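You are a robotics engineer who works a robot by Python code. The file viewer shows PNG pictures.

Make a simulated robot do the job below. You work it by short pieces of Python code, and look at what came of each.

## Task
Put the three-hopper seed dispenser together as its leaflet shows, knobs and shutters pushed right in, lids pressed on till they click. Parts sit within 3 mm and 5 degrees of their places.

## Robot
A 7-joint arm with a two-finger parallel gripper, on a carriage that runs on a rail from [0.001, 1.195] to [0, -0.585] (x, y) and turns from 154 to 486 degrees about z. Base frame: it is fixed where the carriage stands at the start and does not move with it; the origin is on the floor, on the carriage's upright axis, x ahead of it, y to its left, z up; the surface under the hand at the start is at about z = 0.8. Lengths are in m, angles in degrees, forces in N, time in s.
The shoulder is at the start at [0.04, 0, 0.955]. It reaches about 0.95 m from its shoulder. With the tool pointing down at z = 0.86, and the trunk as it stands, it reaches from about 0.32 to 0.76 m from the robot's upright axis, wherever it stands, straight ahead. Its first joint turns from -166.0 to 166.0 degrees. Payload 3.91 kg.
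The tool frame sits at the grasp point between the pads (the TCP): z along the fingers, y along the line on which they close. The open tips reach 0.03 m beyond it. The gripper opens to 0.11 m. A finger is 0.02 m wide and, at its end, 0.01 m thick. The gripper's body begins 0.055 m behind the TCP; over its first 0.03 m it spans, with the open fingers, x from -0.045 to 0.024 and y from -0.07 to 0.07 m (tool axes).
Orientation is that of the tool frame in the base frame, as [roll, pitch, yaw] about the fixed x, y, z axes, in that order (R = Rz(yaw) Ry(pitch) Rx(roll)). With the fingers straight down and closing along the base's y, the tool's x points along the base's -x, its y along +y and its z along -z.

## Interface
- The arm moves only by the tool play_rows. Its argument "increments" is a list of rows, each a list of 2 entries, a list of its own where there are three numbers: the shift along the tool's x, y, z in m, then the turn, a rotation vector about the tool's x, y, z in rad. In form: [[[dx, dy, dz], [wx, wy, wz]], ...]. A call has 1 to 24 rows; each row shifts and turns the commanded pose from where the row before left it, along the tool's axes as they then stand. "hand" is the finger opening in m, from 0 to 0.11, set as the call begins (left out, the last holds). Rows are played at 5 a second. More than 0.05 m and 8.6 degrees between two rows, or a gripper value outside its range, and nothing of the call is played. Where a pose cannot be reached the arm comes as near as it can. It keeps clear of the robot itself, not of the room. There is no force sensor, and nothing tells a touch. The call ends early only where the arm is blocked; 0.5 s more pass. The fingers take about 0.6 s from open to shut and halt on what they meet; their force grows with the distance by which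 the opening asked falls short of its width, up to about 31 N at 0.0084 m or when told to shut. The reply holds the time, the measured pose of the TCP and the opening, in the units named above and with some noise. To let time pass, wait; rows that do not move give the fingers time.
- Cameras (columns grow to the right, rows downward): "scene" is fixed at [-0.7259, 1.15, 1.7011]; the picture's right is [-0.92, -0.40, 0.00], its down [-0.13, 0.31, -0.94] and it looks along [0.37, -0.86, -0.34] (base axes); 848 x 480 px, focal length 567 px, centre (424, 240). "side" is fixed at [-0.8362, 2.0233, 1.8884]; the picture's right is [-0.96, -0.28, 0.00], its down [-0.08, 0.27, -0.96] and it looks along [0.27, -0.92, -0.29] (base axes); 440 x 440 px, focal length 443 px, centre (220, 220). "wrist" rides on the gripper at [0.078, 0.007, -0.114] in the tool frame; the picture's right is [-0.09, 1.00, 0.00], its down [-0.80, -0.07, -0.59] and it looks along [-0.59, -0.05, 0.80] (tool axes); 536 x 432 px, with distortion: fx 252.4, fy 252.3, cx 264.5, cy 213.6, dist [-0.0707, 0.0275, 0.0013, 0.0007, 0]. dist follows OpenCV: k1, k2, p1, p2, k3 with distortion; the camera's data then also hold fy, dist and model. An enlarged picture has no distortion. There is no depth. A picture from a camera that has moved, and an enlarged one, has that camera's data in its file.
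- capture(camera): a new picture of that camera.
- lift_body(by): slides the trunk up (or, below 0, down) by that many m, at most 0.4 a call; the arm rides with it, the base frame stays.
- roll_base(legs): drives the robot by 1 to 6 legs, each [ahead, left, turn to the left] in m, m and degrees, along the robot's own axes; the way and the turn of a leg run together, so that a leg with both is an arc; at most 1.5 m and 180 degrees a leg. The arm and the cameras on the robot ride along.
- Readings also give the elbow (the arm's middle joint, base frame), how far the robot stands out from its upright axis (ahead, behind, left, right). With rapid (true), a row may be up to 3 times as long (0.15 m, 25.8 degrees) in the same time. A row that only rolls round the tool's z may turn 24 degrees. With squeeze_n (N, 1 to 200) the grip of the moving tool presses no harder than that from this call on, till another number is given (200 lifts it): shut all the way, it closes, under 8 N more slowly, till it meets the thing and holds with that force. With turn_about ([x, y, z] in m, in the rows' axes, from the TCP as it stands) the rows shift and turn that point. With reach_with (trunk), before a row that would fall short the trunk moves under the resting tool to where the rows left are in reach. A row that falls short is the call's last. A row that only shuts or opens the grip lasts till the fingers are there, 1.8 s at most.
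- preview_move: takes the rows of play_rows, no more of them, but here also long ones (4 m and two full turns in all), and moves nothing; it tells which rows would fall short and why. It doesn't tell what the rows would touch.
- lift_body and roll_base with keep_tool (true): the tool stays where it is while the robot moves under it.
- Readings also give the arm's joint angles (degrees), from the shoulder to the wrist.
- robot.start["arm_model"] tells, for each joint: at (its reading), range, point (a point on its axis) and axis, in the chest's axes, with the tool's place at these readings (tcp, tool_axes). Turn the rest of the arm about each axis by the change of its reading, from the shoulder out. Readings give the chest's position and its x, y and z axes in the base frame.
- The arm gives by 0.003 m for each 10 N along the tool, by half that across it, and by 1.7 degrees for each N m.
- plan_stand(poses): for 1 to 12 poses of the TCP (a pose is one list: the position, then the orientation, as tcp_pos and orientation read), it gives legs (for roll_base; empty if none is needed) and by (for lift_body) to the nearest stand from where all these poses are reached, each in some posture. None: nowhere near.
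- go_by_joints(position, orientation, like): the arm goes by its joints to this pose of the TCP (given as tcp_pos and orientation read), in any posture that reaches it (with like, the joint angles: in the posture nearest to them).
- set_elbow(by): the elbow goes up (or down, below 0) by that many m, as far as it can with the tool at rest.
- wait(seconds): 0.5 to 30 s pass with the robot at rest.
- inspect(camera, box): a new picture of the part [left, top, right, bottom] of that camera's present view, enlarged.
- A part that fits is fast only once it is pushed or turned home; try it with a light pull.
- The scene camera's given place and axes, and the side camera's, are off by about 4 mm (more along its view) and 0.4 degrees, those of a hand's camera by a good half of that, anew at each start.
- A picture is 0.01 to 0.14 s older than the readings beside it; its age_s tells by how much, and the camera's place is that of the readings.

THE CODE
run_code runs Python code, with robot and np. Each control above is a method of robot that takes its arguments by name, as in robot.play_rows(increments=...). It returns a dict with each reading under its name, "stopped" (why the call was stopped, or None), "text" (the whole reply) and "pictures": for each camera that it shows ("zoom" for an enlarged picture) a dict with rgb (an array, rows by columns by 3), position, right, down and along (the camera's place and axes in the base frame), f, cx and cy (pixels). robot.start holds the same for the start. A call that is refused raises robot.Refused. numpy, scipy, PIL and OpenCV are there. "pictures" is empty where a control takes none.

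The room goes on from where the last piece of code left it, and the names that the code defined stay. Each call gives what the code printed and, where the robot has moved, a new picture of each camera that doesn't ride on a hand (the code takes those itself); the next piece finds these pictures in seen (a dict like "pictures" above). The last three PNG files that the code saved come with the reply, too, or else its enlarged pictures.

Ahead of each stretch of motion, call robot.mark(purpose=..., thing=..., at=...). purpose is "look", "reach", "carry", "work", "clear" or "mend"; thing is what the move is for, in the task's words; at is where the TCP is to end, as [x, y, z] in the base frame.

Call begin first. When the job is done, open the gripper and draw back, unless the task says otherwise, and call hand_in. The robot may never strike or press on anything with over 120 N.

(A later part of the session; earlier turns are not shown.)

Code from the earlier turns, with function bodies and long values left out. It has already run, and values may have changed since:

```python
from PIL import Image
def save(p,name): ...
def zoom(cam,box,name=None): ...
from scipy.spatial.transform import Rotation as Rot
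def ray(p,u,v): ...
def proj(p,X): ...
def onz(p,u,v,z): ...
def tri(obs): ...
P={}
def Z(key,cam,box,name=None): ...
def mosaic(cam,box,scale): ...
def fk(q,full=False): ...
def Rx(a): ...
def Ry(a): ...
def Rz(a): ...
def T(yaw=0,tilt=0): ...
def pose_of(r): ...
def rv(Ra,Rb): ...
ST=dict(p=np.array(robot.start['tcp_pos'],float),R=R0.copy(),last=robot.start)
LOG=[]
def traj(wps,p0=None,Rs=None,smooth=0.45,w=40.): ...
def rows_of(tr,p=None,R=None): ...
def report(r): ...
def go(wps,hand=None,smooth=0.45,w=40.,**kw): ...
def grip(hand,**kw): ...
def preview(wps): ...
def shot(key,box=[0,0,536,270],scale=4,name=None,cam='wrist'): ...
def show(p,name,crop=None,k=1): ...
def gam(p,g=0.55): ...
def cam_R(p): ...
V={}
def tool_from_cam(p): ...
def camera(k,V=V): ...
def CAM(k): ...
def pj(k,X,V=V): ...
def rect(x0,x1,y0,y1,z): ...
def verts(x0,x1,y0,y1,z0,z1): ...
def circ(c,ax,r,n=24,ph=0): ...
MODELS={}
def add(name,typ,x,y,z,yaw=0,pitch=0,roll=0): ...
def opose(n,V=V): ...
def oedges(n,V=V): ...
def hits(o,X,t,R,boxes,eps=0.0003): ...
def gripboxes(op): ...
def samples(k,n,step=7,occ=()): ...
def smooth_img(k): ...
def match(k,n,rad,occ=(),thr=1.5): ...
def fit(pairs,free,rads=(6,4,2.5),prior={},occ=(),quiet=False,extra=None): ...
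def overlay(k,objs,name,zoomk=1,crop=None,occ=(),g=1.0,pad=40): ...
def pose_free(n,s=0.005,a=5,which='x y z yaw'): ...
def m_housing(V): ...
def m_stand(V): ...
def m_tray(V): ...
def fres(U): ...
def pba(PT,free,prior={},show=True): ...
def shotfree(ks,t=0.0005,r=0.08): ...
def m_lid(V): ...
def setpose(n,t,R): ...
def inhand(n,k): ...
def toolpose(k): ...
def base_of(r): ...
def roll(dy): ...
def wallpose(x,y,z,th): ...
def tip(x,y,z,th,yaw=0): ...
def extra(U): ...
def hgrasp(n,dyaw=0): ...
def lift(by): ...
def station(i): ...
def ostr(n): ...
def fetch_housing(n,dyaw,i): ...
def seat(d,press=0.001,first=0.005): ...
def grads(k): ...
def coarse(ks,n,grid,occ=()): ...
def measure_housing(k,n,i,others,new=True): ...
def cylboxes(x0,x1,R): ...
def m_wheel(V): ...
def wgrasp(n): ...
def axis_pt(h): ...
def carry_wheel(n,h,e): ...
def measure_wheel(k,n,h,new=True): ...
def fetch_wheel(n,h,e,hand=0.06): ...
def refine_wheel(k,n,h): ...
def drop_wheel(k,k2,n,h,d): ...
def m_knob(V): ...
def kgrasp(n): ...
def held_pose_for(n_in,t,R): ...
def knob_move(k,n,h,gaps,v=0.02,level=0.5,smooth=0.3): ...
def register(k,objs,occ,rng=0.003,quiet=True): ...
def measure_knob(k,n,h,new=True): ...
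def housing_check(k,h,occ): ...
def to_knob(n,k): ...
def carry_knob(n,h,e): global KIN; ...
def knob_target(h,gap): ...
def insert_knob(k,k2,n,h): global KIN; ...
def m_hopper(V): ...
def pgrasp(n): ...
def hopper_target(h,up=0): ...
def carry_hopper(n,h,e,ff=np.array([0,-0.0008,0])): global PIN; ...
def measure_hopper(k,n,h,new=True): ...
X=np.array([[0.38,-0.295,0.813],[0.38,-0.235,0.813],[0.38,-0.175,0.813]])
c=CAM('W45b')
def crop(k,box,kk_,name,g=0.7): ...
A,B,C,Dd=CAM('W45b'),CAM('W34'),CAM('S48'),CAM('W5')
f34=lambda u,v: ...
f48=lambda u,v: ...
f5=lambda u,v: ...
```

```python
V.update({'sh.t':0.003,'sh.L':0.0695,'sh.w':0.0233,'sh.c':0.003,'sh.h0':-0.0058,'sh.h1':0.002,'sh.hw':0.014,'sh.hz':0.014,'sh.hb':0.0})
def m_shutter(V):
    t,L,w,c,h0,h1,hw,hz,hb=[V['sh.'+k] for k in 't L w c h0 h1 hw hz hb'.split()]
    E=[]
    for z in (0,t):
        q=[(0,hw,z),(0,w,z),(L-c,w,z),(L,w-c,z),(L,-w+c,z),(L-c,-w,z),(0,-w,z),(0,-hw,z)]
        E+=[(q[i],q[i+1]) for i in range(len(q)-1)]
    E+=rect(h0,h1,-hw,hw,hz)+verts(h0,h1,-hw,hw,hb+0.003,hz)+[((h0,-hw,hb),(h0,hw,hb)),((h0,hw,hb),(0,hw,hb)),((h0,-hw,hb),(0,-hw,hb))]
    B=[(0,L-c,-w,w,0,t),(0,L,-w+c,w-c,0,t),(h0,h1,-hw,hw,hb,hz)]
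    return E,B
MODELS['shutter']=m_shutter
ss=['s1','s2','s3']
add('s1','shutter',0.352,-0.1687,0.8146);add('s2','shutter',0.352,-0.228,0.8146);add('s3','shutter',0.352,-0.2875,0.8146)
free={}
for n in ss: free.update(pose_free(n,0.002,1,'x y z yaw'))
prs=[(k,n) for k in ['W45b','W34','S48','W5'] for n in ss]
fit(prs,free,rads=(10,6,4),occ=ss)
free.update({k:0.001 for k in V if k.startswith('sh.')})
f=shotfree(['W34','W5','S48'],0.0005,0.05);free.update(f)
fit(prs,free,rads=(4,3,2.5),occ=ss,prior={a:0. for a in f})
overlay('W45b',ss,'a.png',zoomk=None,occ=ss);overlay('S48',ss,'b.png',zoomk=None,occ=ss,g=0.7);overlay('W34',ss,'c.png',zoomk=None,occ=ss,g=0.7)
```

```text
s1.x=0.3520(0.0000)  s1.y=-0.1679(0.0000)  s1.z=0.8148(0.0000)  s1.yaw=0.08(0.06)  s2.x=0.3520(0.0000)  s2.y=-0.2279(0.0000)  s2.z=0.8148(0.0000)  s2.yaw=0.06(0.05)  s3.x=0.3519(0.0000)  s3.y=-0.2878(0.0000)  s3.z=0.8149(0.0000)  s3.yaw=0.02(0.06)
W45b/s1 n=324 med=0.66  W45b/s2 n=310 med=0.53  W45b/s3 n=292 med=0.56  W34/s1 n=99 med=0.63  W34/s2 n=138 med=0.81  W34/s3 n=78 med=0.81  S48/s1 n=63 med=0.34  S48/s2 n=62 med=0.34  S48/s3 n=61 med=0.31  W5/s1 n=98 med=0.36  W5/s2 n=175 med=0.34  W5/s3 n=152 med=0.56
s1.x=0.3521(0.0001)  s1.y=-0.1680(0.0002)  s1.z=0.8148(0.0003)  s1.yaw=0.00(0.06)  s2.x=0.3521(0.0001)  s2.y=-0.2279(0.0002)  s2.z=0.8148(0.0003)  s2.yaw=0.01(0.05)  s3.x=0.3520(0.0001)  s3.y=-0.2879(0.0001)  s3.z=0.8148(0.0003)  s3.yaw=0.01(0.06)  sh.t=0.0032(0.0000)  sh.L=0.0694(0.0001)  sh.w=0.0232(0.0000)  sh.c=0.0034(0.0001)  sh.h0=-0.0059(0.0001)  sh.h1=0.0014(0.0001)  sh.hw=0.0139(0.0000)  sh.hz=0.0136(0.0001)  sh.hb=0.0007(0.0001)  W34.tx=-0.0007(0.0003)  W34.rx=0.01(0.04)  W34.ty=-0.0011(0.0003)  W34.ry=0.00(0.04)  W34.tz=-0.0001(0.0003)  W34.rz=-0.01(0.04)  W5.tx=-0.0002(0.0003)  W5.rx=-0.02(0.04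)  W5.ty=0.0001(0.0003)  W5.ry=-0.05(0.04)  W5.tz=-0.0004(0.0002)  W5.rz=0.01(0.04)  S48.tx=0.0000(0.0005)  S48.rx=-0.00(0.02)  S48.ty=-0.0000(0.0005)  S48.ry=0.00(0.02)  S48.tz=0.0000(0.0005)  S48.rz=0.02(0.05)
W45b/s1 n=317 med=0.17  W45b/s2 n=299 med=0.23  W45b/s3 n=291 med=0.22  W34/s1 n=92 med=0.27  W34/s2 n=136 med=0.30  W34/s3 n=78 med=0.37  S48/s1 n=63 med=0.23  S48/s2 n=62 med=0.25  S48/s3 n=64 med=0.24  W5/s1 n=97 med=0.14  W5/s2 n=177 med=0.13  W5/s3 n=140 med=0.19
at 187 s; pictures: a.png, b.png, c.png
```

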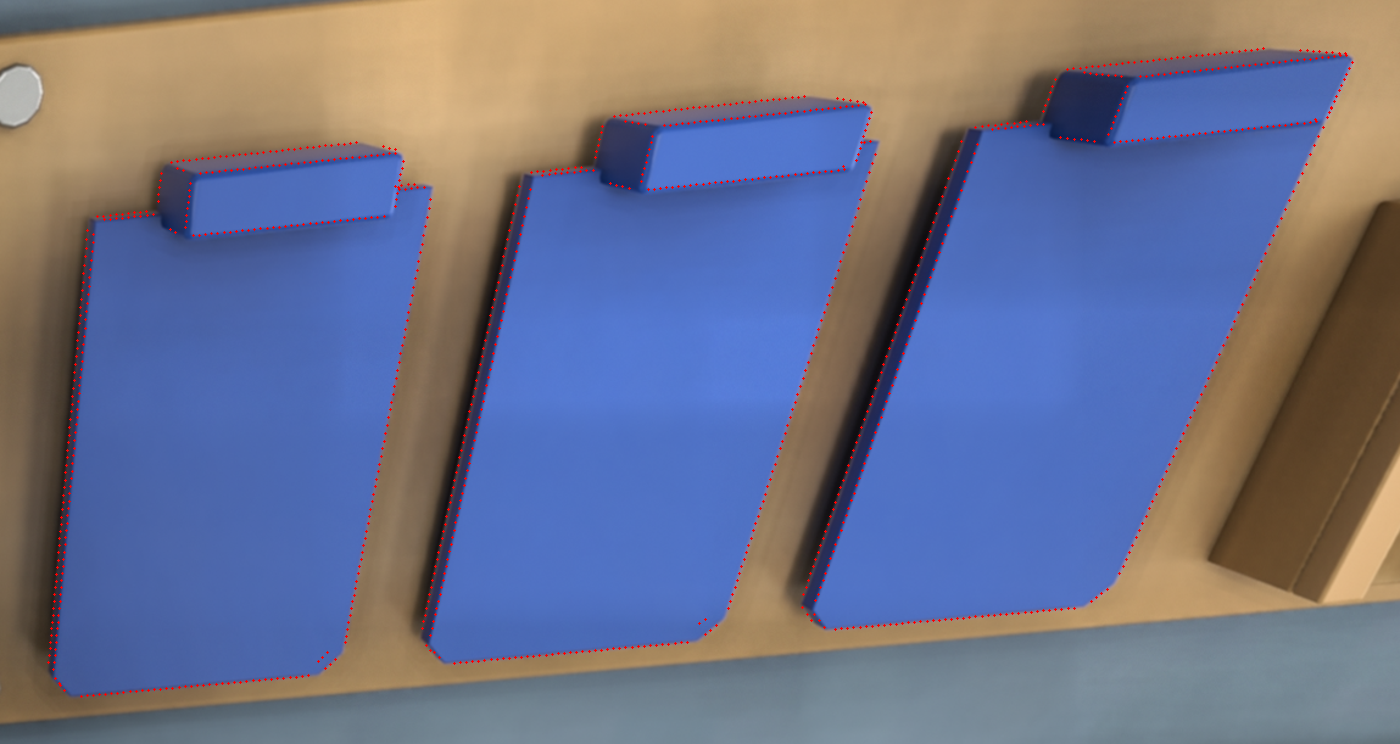

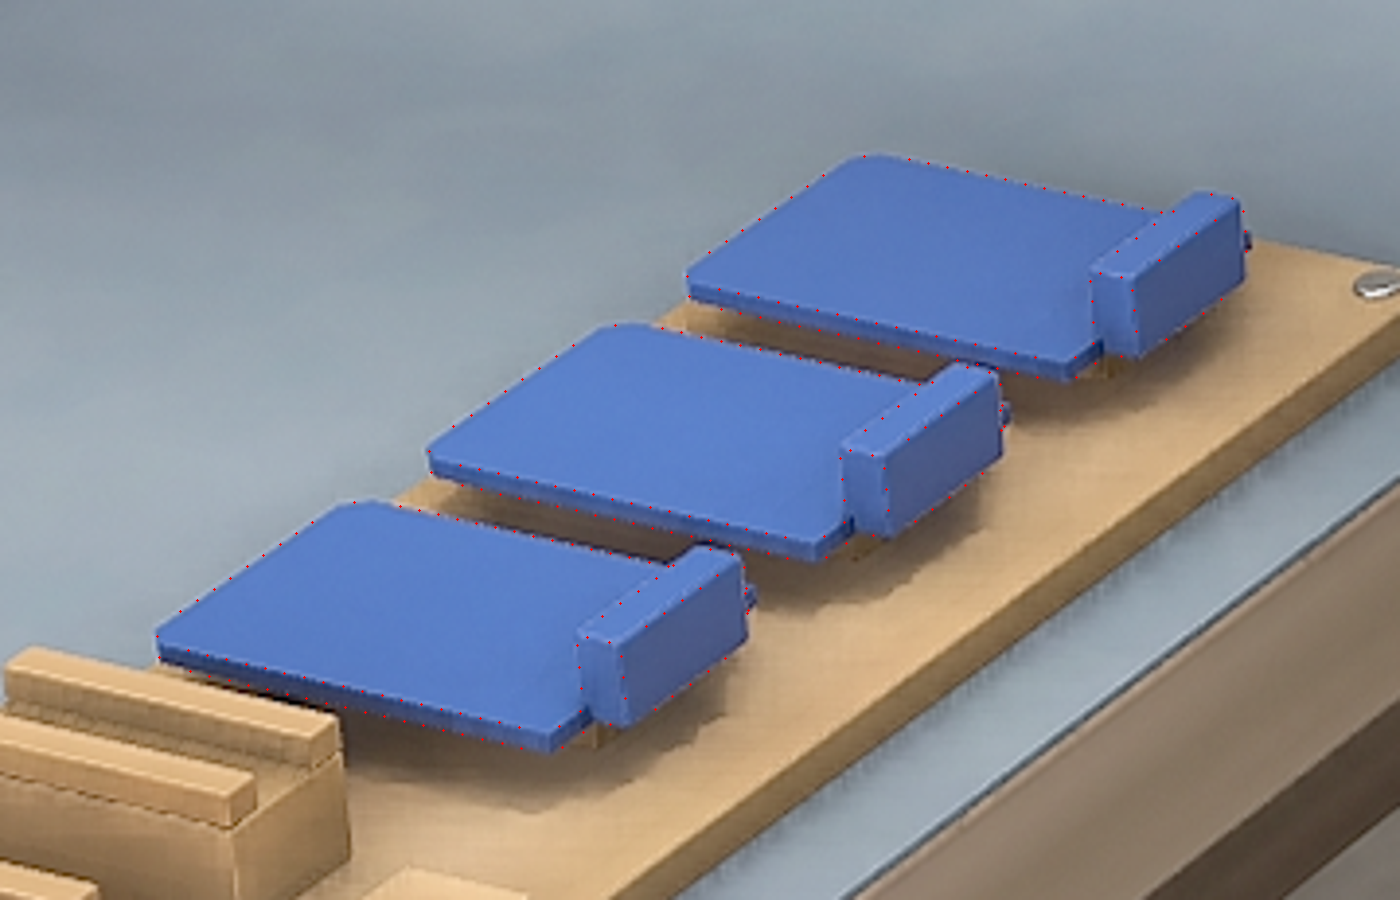

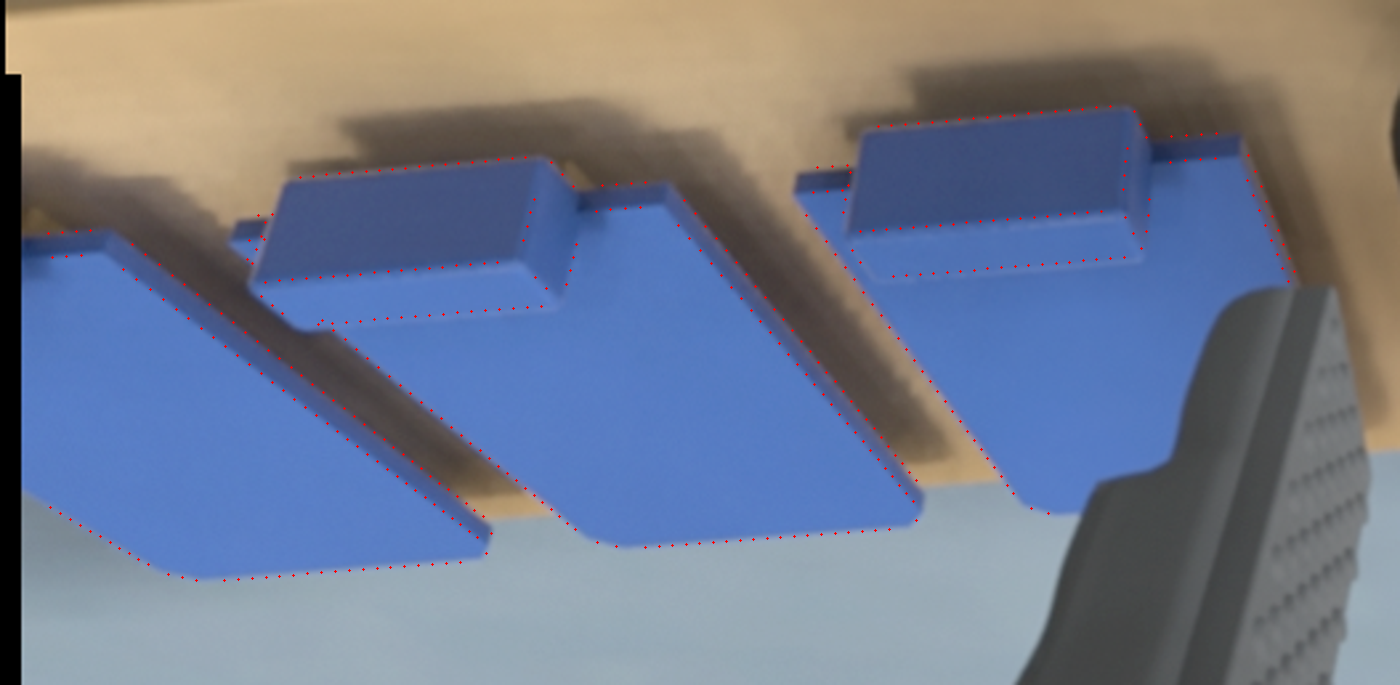

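```python
STILT=30
def sgrasp(n,th=None):
    th=STILT if th is None else th
    t,R=opose(n);Rg=T(0,th);F=t+R@np.array([-0.004,0,0.0027])
    return F-0.0305*Rg[:,2],Rg
def ori(R): return Rot.from_matrix(R).as_euler('xyz',degrees=True).round(2).tolist()
for n in ss:
    g,Rg=sgrasp(n);print(n,g.round(4),robot.plan_stand(poses=[g.tolist()+ori(Rg)])['text'])
poses=[sgrasp(n)[0].tolist()+ori(T(0,STILT)) for n in ss]+[[0.622,y,1.015]+ori(T(0,STILT)) for y in (-0.346,-0.45,-0.555)]+[[0.545,y,1.015]+ori(T(0,STILT)) for y in (-0.346,-0.45,-0.555)]
print(robot.plan_stand(poses=poses)['text'])
for dy in (0,0.1,0.2):
  for n in ss:
    g,Rg=sgrasp(n);g=g+[0,dy,0]
    print(dy,n,end=' ')
    preview([(ST['p']+[0,0,0.045],ST['R']),(np.array([0.56,-0.346+dy/2,1.13]),T(0,10)),(g+[0,0,0.05],Rg),(g,Rg)])
print(LOG[-1] if LOG else '')
```

```text
s1 [ 0.3328 -0.168   0.8439] legs: []
by: 0.0
s2 [ 0.3328 -0.2279  0.8439] legs: [[-0.0006, -0.0773, 0.0]]
by: 0.0
s3 [ 0.3328 -0.2879  0.844 ] legs: [[-0.0007, -0.15, 0.0]]
by: 0.0
legs: [[-0.0007, -0.15, 0.0]]
by: 0.0
0 s1 every row is in reach
0 s2 would fall short: row 3, 4 (row 3: joint 4 at its end (1 is at the shoulder); short by 0.075 m and 5.0 degrees; the last pose is in reach with the trunk moved by -0.25 m; with reach_with the robot looks for a place from which the rows are in reach)
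0 s3 would fall short: row 3, 4 (row 3: joint 4 at its end (1 is at the shoulder); short by 0.095 m and 6.0 degrees; the last pose is in reach with the trunk moved by -0.4 m; with reach_with the robot looks for a place from which the rows are in reach)
0.1 s1 every row is in reach
0.1 s2 every row is in reach
0.1 s3 would fall short: row 3 (row 3: joint 4 at its end (1 is at the shoulder); short by 0.025 m and 2.0 degrees; another posture of the arm reaches the last pose; with reach_with the robot looks for a place from which the rows are in reach)
0.2 s1 every row is in reach
0.2 s2 every row is in reach
0.2 s3 every row is in reach
{'stopped': None, 'clock': 187.0, 'tcp_pos': [0.6848, -0.3458, 1.0999], 'orientation': [179.8, -0.1, -179.7], 'opening': 0.0839, 'joint angles': [21.5, 52.3, 50.3, 63.1, -38.1, 80.0, 22.4], 'elbow': [0.3449, -0.4644, 1.3406], "joints allow a turn about the tool's z of": [170.0, -200.0], 'trunk travel left (down, up)': [-0.57, 0.02], 'robot x, y, heading': [-0.0024, -0.3762, 0.2], 'stands out': [0.736, 0.209, 1.781, 0.42], 'chest position': [0.0004, -0.3746, 1.1236], 'chest axes': [[1.0, 0.0016, 0.0003], [-0.0016, 1.0, 0.0], [-0.0003, 0.0, 1.0]]}
at 187 s; pictures: scene, side
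```

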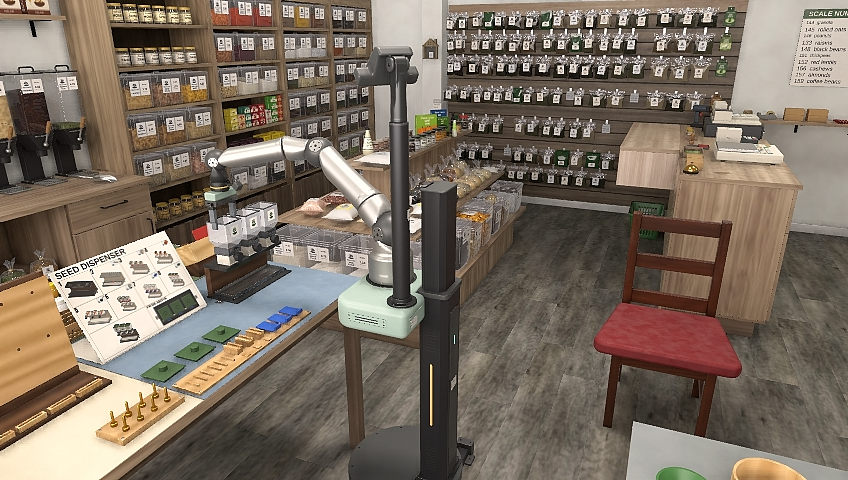

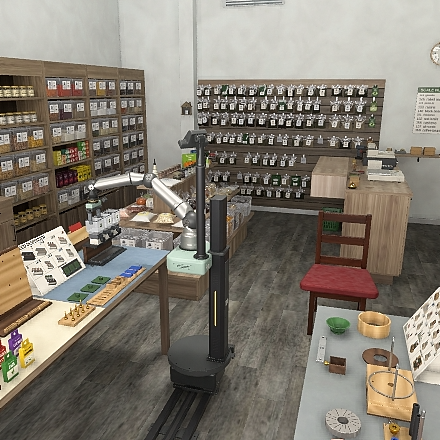

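```python
p0=ST['p'].copy()
robot.mark(purpose='clear',thing='hopper',at=(p0+[-0.04,0,0.048]).tolist())
grip(0.093)
go([(p0+[0,0,0.038],None,0.09),(p0+[-0.04,0,0.048],None,0.12)],smooth=0.3)
g,Rg=sgrasp('s3')
robot.mark(purpose='reach',thing='shutter',at=g.tolist())
r=robot.roll_base(legs=[[0,-0.2,0]],keep_tool=True);report(r);print(r['text'])
shot('S49',[195,190,300,280],6,'c.png',cam='scene')
```

```text
t=187.6 tcp [ 0.6855 -0.3468  1.0967] err mm [ 1.1  0.6 -1.1] rot err [0.2  0.1  0.07] open 0.0926 q [21.6, 52.4, 50.2, 63.5, -38.2, 79.5, 22.5] chest [0.0005, -0.3745, 1.1249]  
t=189.4 tcp [ 0.6452 -0.3445  1.1456] err mm [ 0.8  2.9 -0.2] rot err [0.2  0.1  0.07] open 0.0926 q [25.8, 44.1, 52.1, 71.1, -33.8, 80.0, 23.3] chest [0.0007, -0.3745, 1.125]  
t=193.9 tcp [ 0.6452 -0.3453  1.1452] err mm [ 0.8  2.1 -0.6] rot err [0.1  0.   0.17] open 0.0926 q [1.3, 50.5, 49.5, 57.2, -36.0, 85.6, 38.3] chest [-0.0005, -0.5774, 1.1243]  
clock: 193.9
tcp_pos: [0.6452, -0.3453, 1.1452]
orientation: [179.9, 0.0, -179.6]
opening: 0.0926
joint angles: [1.3, 50.5, 49.5, 57.2, -36.0, 85.6, 38.3]
elbow: [0.3489, -0.5551, 1.3477]
trunk travel left (down, up): [-0.57, 0.02]
robot x, y, heading: [0.0048, -0.5721, 0.1]
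stands out: [0.701, 0.209, 1.981, 0.219]
chest position: [-0.0005, -0.5774, 1.1243]
chest axes: [[1.0, 0.0032, -0.0001], [-0.0032, 1.0, -0.0003], [0.0001, 0.0003, 1.0]]
at 194 s; pictures: scene, side, c.png
```

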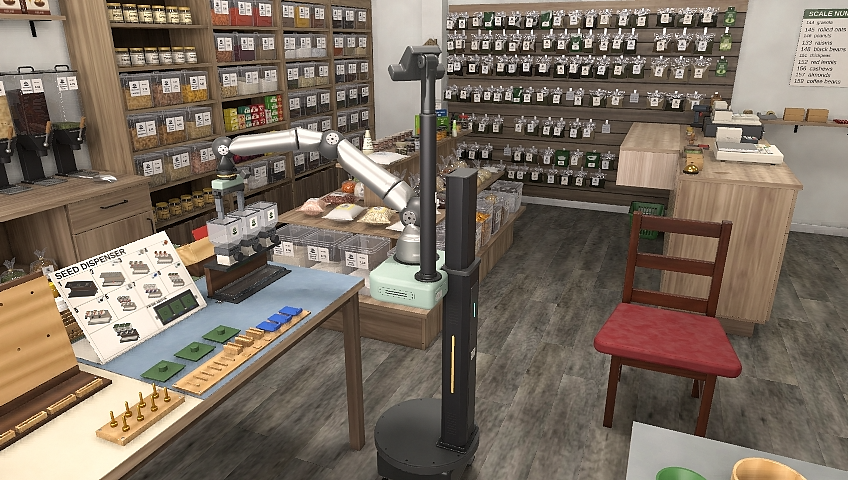

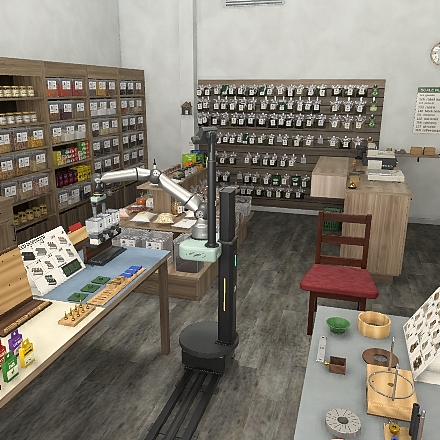

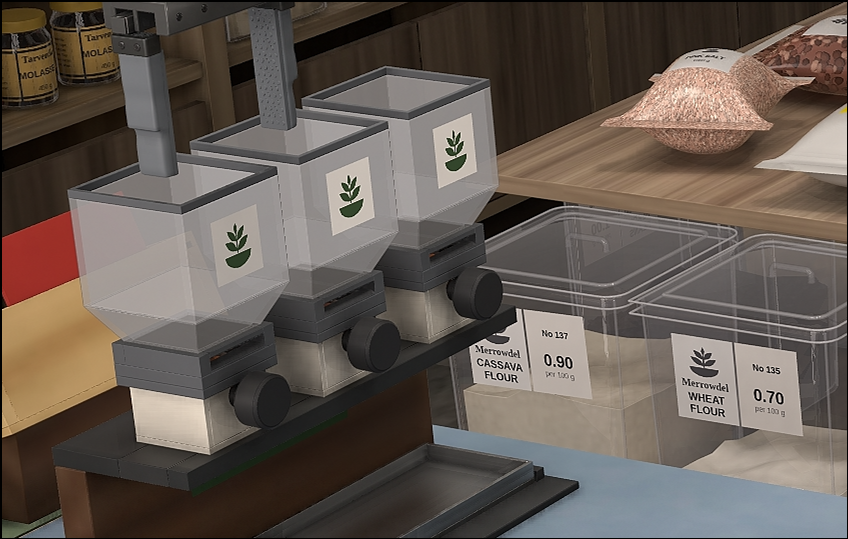

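```python
def hover_shutter(n,k,via):
    g,Rg=sgrasp(n)
    robot.mark(purpose='reach',thing='shutter',at=g.tolist())
    go(via+[(g+[0.01,-0.003,0.07],Rg,0.22),(g+[-0.004,-0.001,0.026],Rg,0.1)],hand=0.04)
    shot(k,[60,0,480,260],4);left=[q for q in ss if V[q+'.z']<0.9]
    e=register(k,left,left)
    overlay(k,left,'c.png',zoomk=None,occ=left,g=0.7,pad=150);return e
g,Rg=sgrasp('s3')
via=[(np.array([0.56,-0.33,1.125]),T(0,8),0.2)]
preview(via+[(g+[0.01,-0.003,0.07],Rg),(g,Rg),(g+[0,0,0.03],Rg),(np.array([0.44,-0.42,1.0]),Rg),(np.array([0.545,-0.555,1.015]),Rg),(np.array([0.625,-0.555,1.015]),Rg)])
e=hover_shutter('s3','W50',via)
```

```text
every row is in reach
t=197.7 tcp [ 0.3287 -0.2877  0.8693] err mm [-0.1  1.2 -0.7] rot err [0.26 0.   0.25] open 0.0398 q [-30.3, 42.6, 28.8, 135.5, -110.0, 44.2, 156.9] chest [-0.0006, -0.5776, 1.1241]  
W50.tx=-0.0003(0.0002)  W50.rx=-0.11(0.05)  W50.ty=-0.0008(0.0002)  W50.ry=0.11(0.06)  W50.tz=-0.0003(0.0002)  W50.rz=0.09(0.03)
W50/s1 n=187 med=0.28  W50/s2 n=135 med=0.33  W50/s3 n=141 med=0.29
tool [-0.0011  0.0004 -0.0007] [ 0.2  -0.05  0.21]
at 198 s; pictures: scene, side, c.png
```

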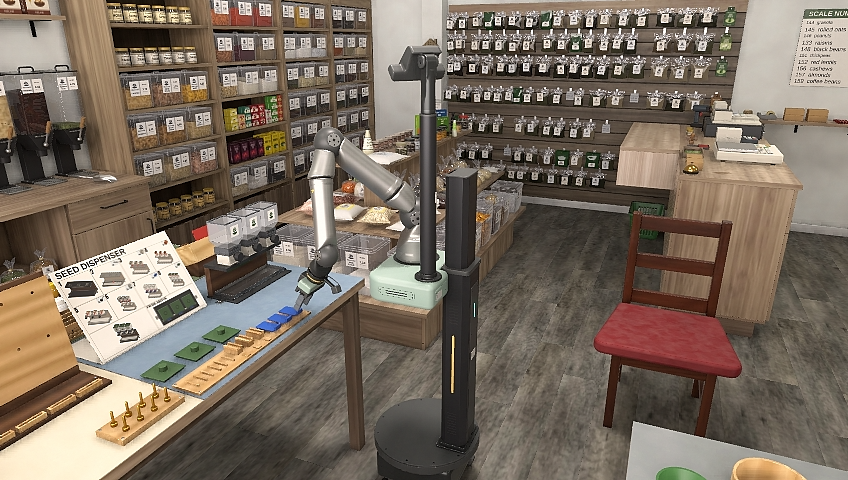

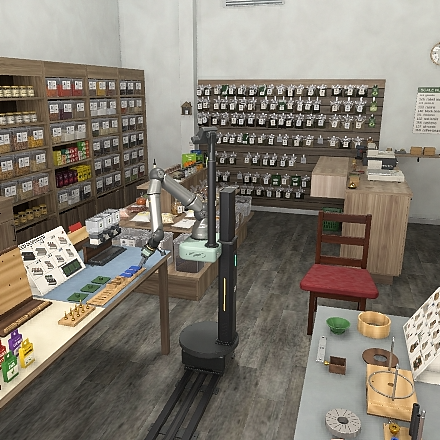

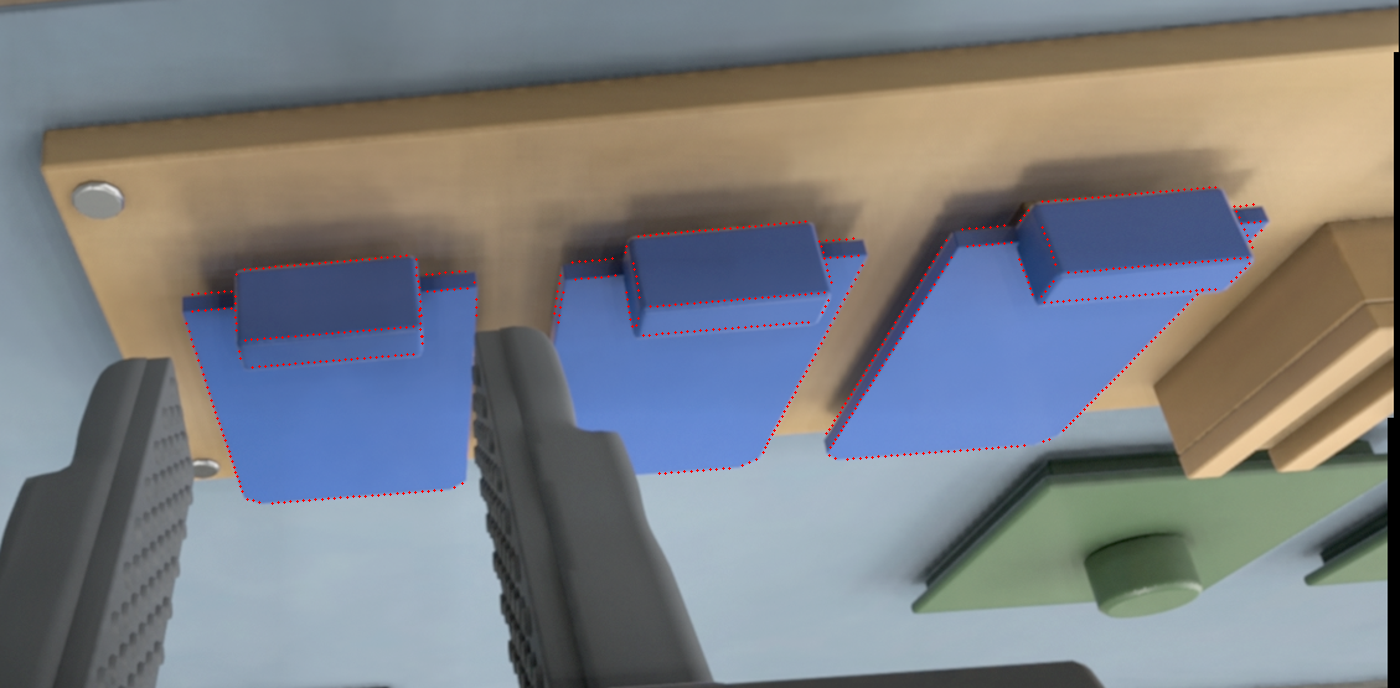

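```python
g,Rg=sgrasp('s3')
go([(g-e+[-0.001,0,0.009],Rg,0.06),(g-e+[0,0,0.0003],Rg,0.03)],smooth=0.3)
shot('W51',[60,0,480,260],4);e2=register('W51',ss,ss)
print(inhand('s3','W51'), toolpose('W51')[0]-g)
shot('S51',[250,285,330,335],6,'b.png',cam='scene')
overlay('W51',ss,'c.png',zoomk=None,occ=ss,g=0.7,pad=150)
crop('S51',(60,40,420,280),3.5,'b.png')
```

```text
t=199.0 tcp [ 0.3338 -0.2875  0.844 ] err mm [-0.1  0.8 -0.9] rot err [0.26 0.   0.25] open 0.0398 q [-30.4, 47.2, 27.7, 133.7, -114.1, 45.8, 159.5] chest [-0.0005, -0.5776, 1.1241]  
W51.tx=0.0006(0.0002)  W51.rx=-0.02(0.04)  W51.ty=-0.0005(0.0001)  W51.ry=0.01(0.06)  W51.tz=-0.0005(0.0002)  W51.rz=0.03(0.03)
W51/s1 n=184 med=0.31  W51/s2 n=123 med=0.41  W51/s3 n=122 med=0.53
tool [ 0.0001  0.0007 -0.0007] [ 0.14 -0.05  0.13]
(array([-0.0009, -0.0004,  0.0344]), array([[-0.8656, -0.0006, -0.5008],
       [-0.0021,  1.    ,  0.0024],
       [ 0.5008,  0.0031, -0.8656]])) [0.0012 0.0003 0.0002]
at 199 s; pictures: scene, side, c.png, b.png
```

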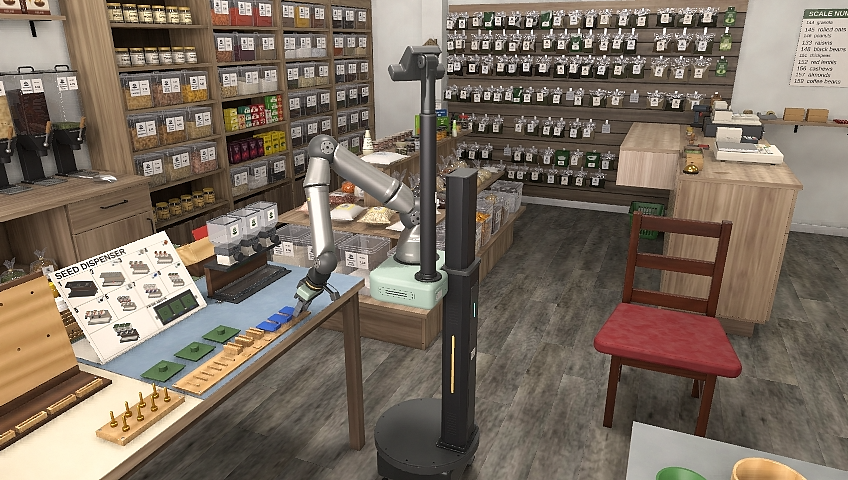

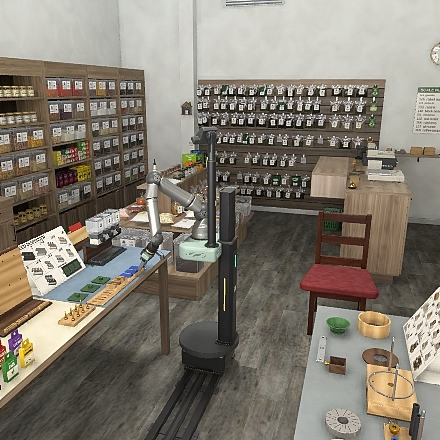

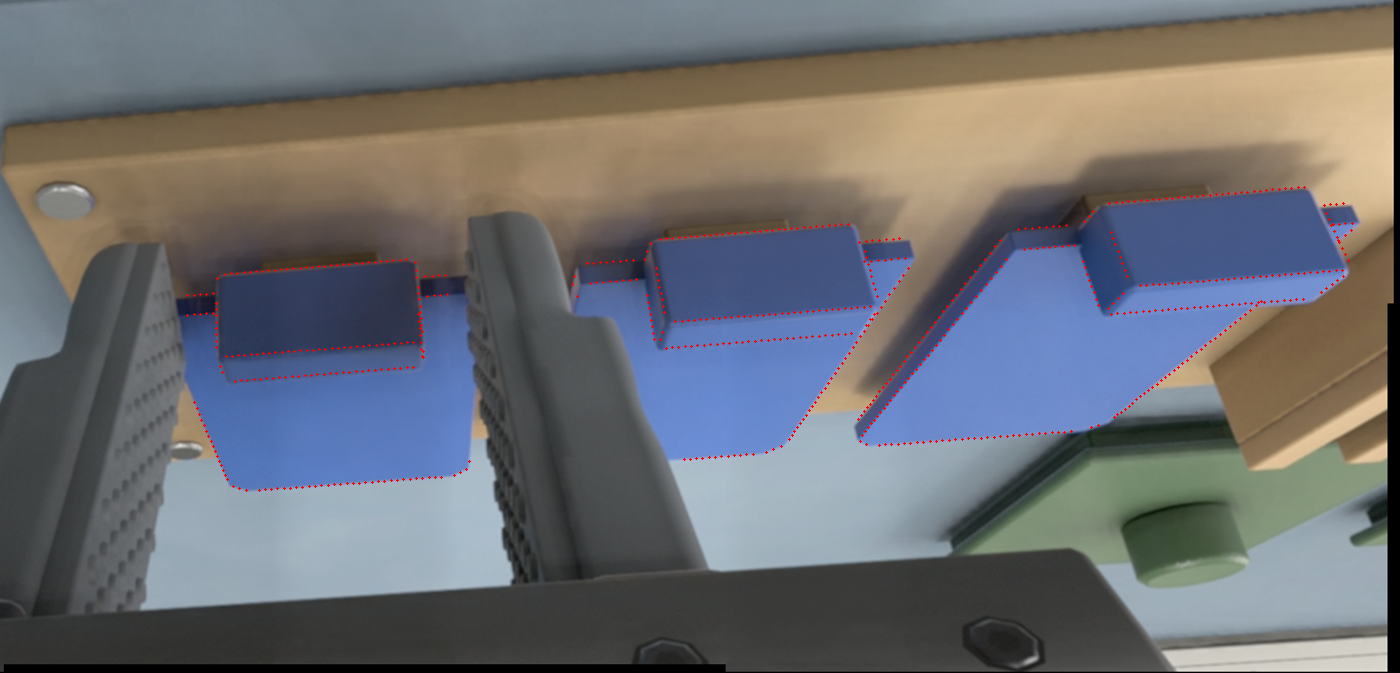

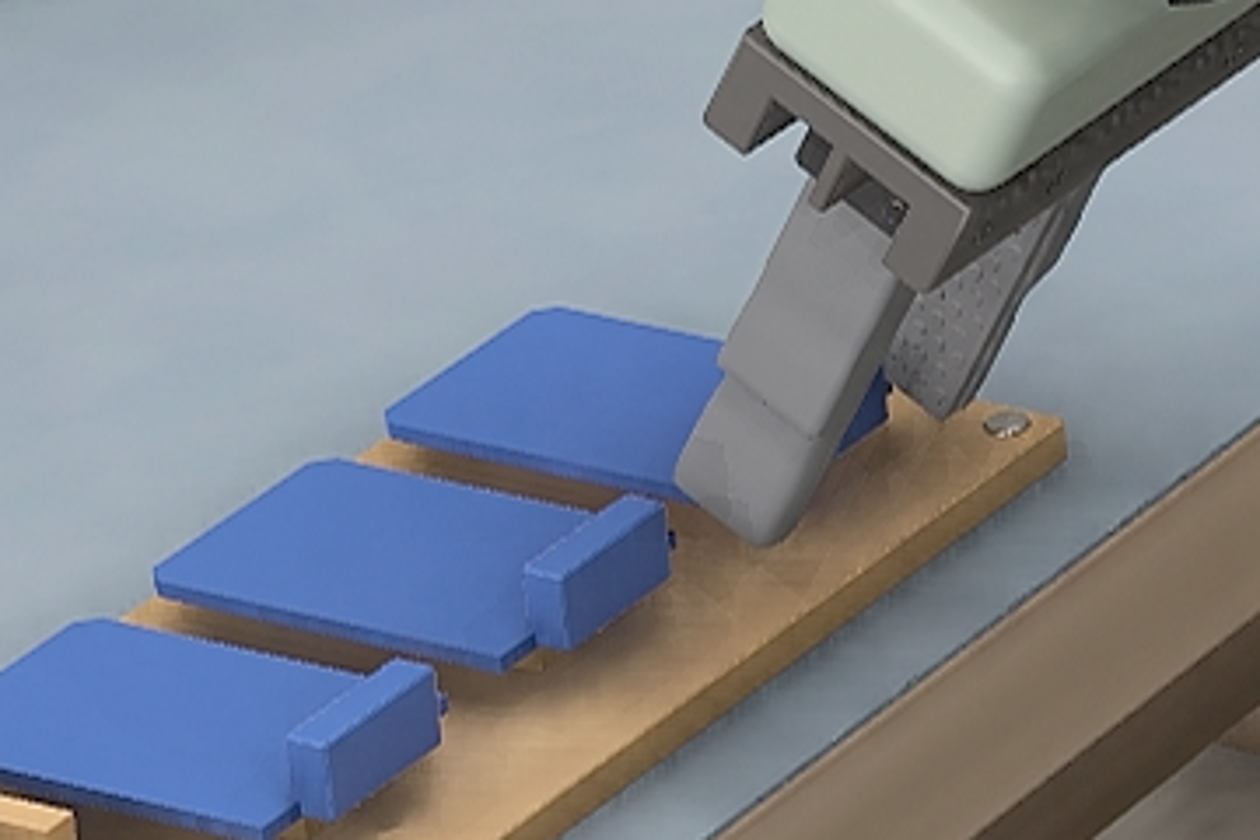

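```python
ZS=0.0181
def shutter_target(H,gap,dz=0):
    """gap: tip in front of the collar's face"""
    t,R=opose(H);Rl=Rz(V[H+'.yaw'])
    return t+Rl@np.array([-0.0333-gap-V['sh.L'],0,ZS-V['sh.t']/2+dz]),Rl
def carry_shutter(n,H,k,ff=np.array([0,-0.0008,0.0005])):
    global SIN
    SIN=inhand(n,k);SIN=(SIN[0]*[1,0,1],Ry(0)@T(0,STILT).T@np.eye(3))
    r=grip(0.0);assert 0.024<r['opening']<0.030
    tgt,Rt=held_pose_for(SIN,*shutter_target(H,0.008));tgt=tgt+ff
    robot.mark(purpose='carry',thing='shutter',at=tgt.tolist())
    p0=ST['p'].copy();mid=p0+(tgt-p0)*0.5;mid[2]=0.985
    go([(p0+[0,0,0.03],None,0.09),(mid,Rt,0.22),(tgt+[-0.03,0,0.002],Rt,0.2),(tgt,Rt,0.06)])
carry_shutter('s3','H2','W51')
shot('W52',[0,20,536,260],4,'a.png');shot('S52',[215,205,295,265],6,'b.png',cam='scene');P['S52']['tcp'],P['S52']['Rt']=ST['p'].copy(),ST['R'].copy()
Image.fromarray(gam(P['W52'],0.65)).save('a.png')
```

```text
t=199.6 tcp [ 0.3338 -0.2875  0.8441] err mm [-0.1  0.8 -0.8] rot err [0.26 0.   0.25] open 0.027 q [-30.4, 47.2, 27.7, 133.7, -114.1, 45.8, 159.5] chest [-0.0005, -0.5776, 1.1241]  
t=203.3 tcp [ 0.5594 -0.5539  1.0159] err mm [1.8 1.7 0.1] rot err [0.26 0.   0.09] open 0.027 q [18.0, 23.7, 24.1, 122.5, -63.0, 11.5, 61.5] chest [-0.0006, -0.5777, 1.1241]
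at 203 s; pictures: scene, side, b.png
```

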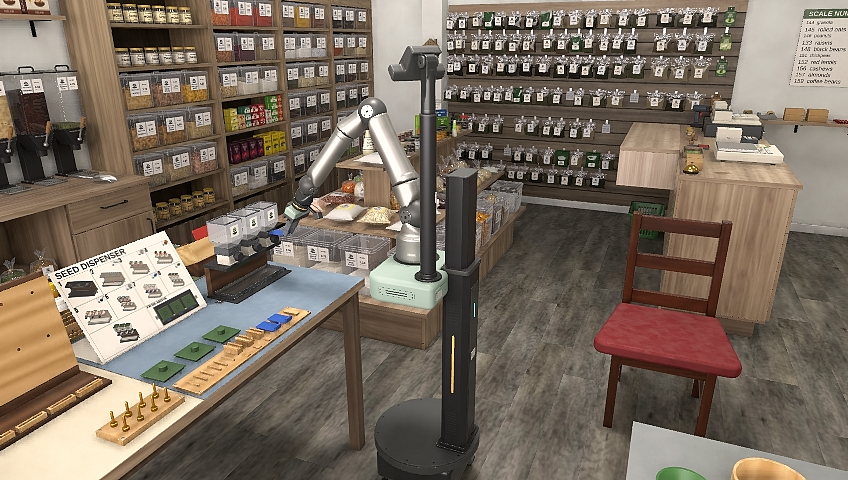

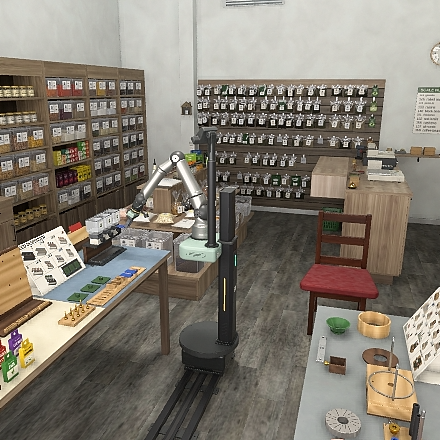

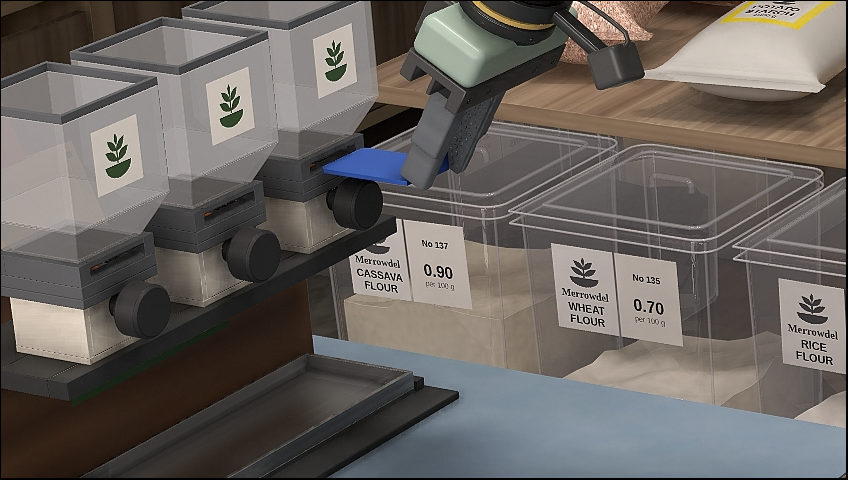

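```python
Image.fromarray(gam(P['W52'],0.65)).resize((1600,int(1600*955/2109))).save('a1.png')
shot('W52z',[190,90,400,240],6)
Image.fromarray(gam(P['W52z'],0.55)).save('a2.png')
crop('S52',(60,120,480,340),3.5,'a3.png',g=0.55)
```

```text
at 203 s; pictures: a1.png, a2.png, a3.png
```

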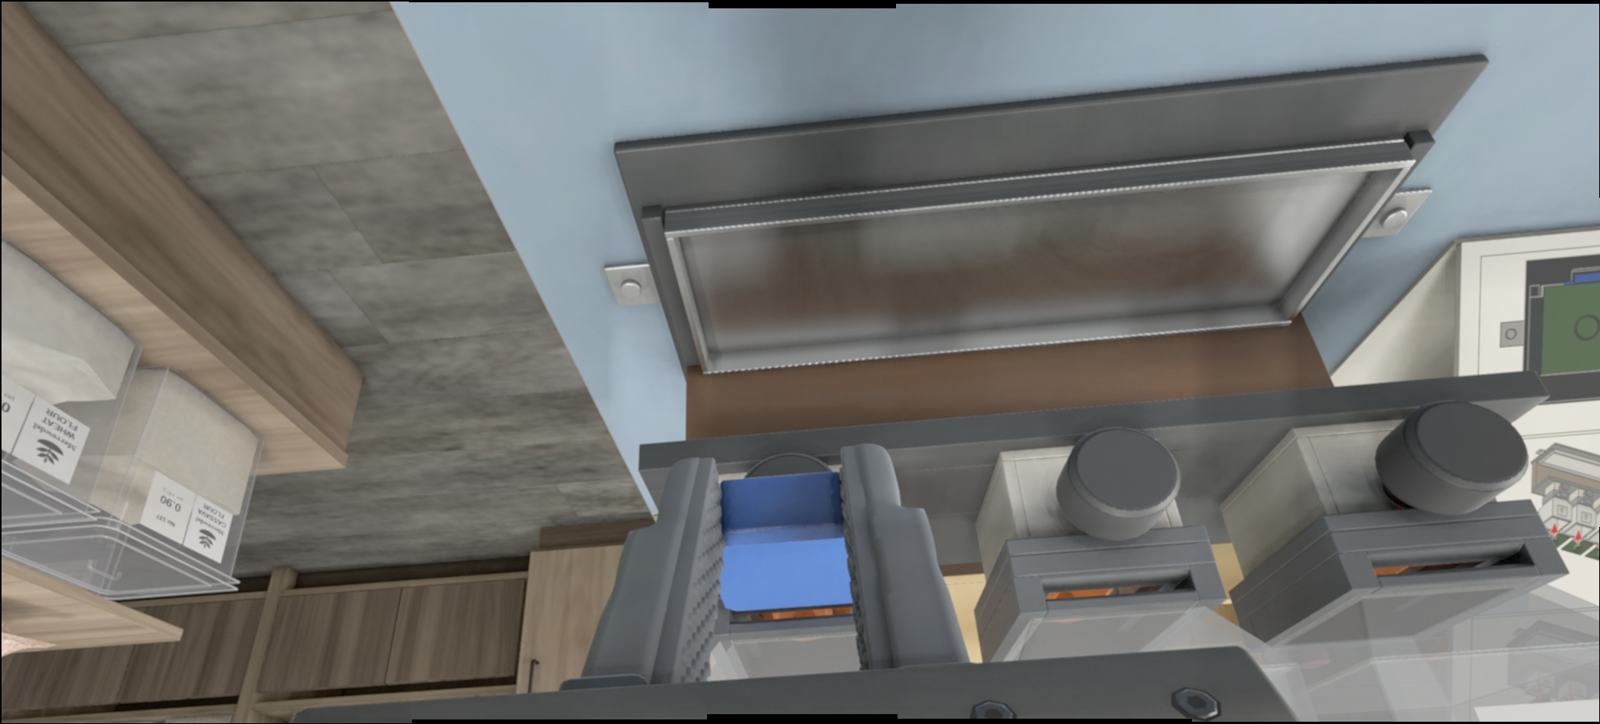

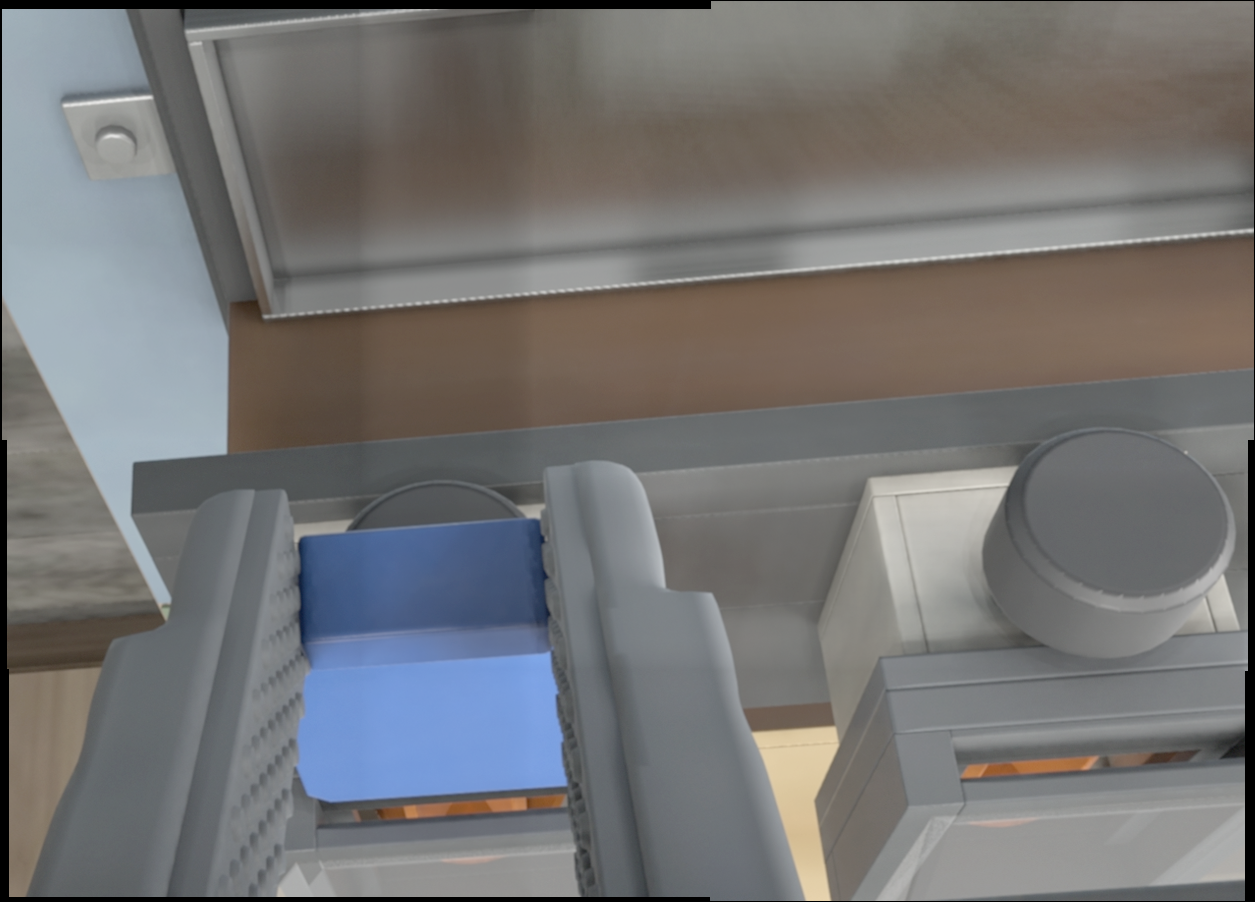

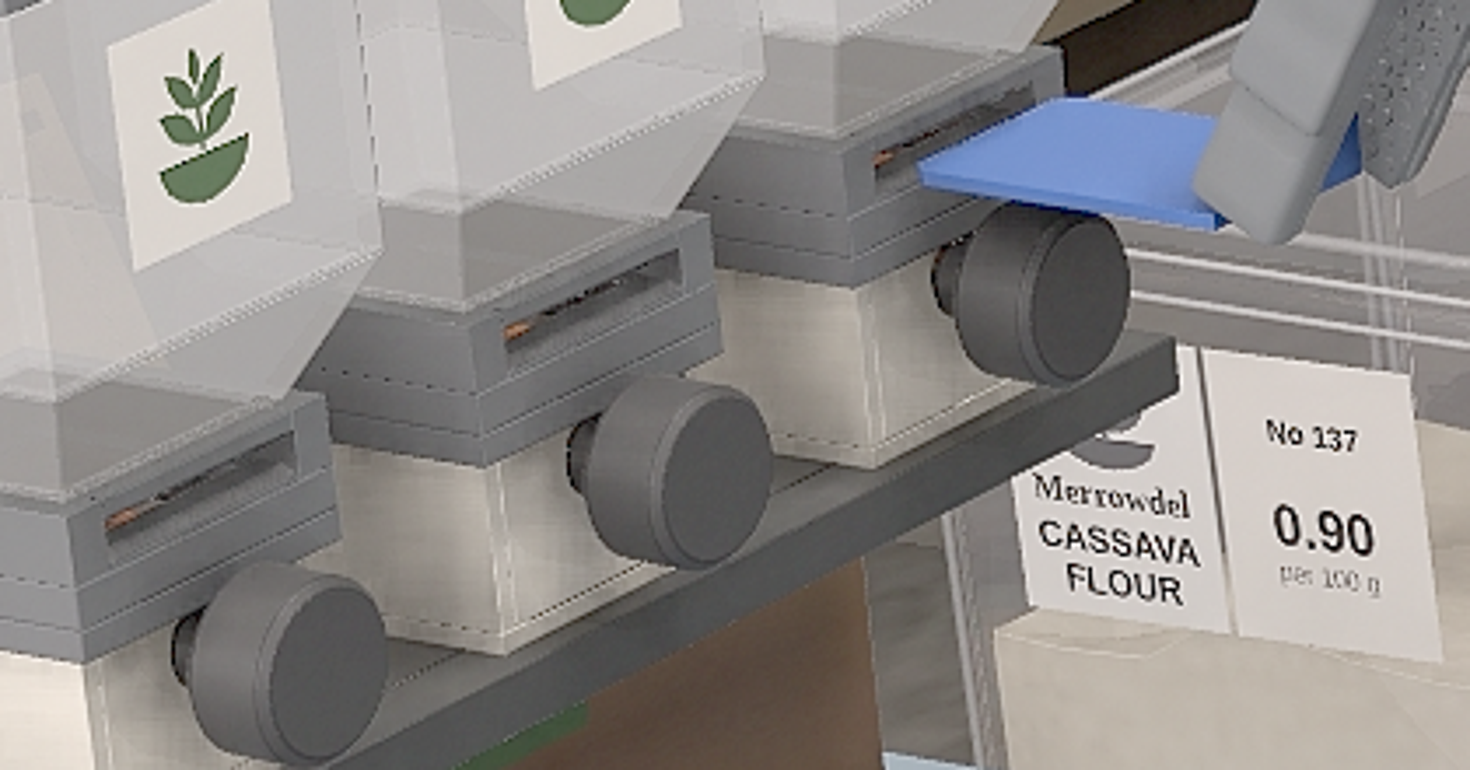

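```python
shot('W52n',[320,170,536,240],6)
im=gam(P['W52n'],0.5);print(im.shape)
crop('W52n',(0,60,640,380),2.4,'a1.png',g=0.5)
crop('W52n',(640,20,1280,340),2.4,'a2.png',g=0.5)
```

```text
(436, 1269, 3)
at 203 s; pictures: a1.png, a2.png
```

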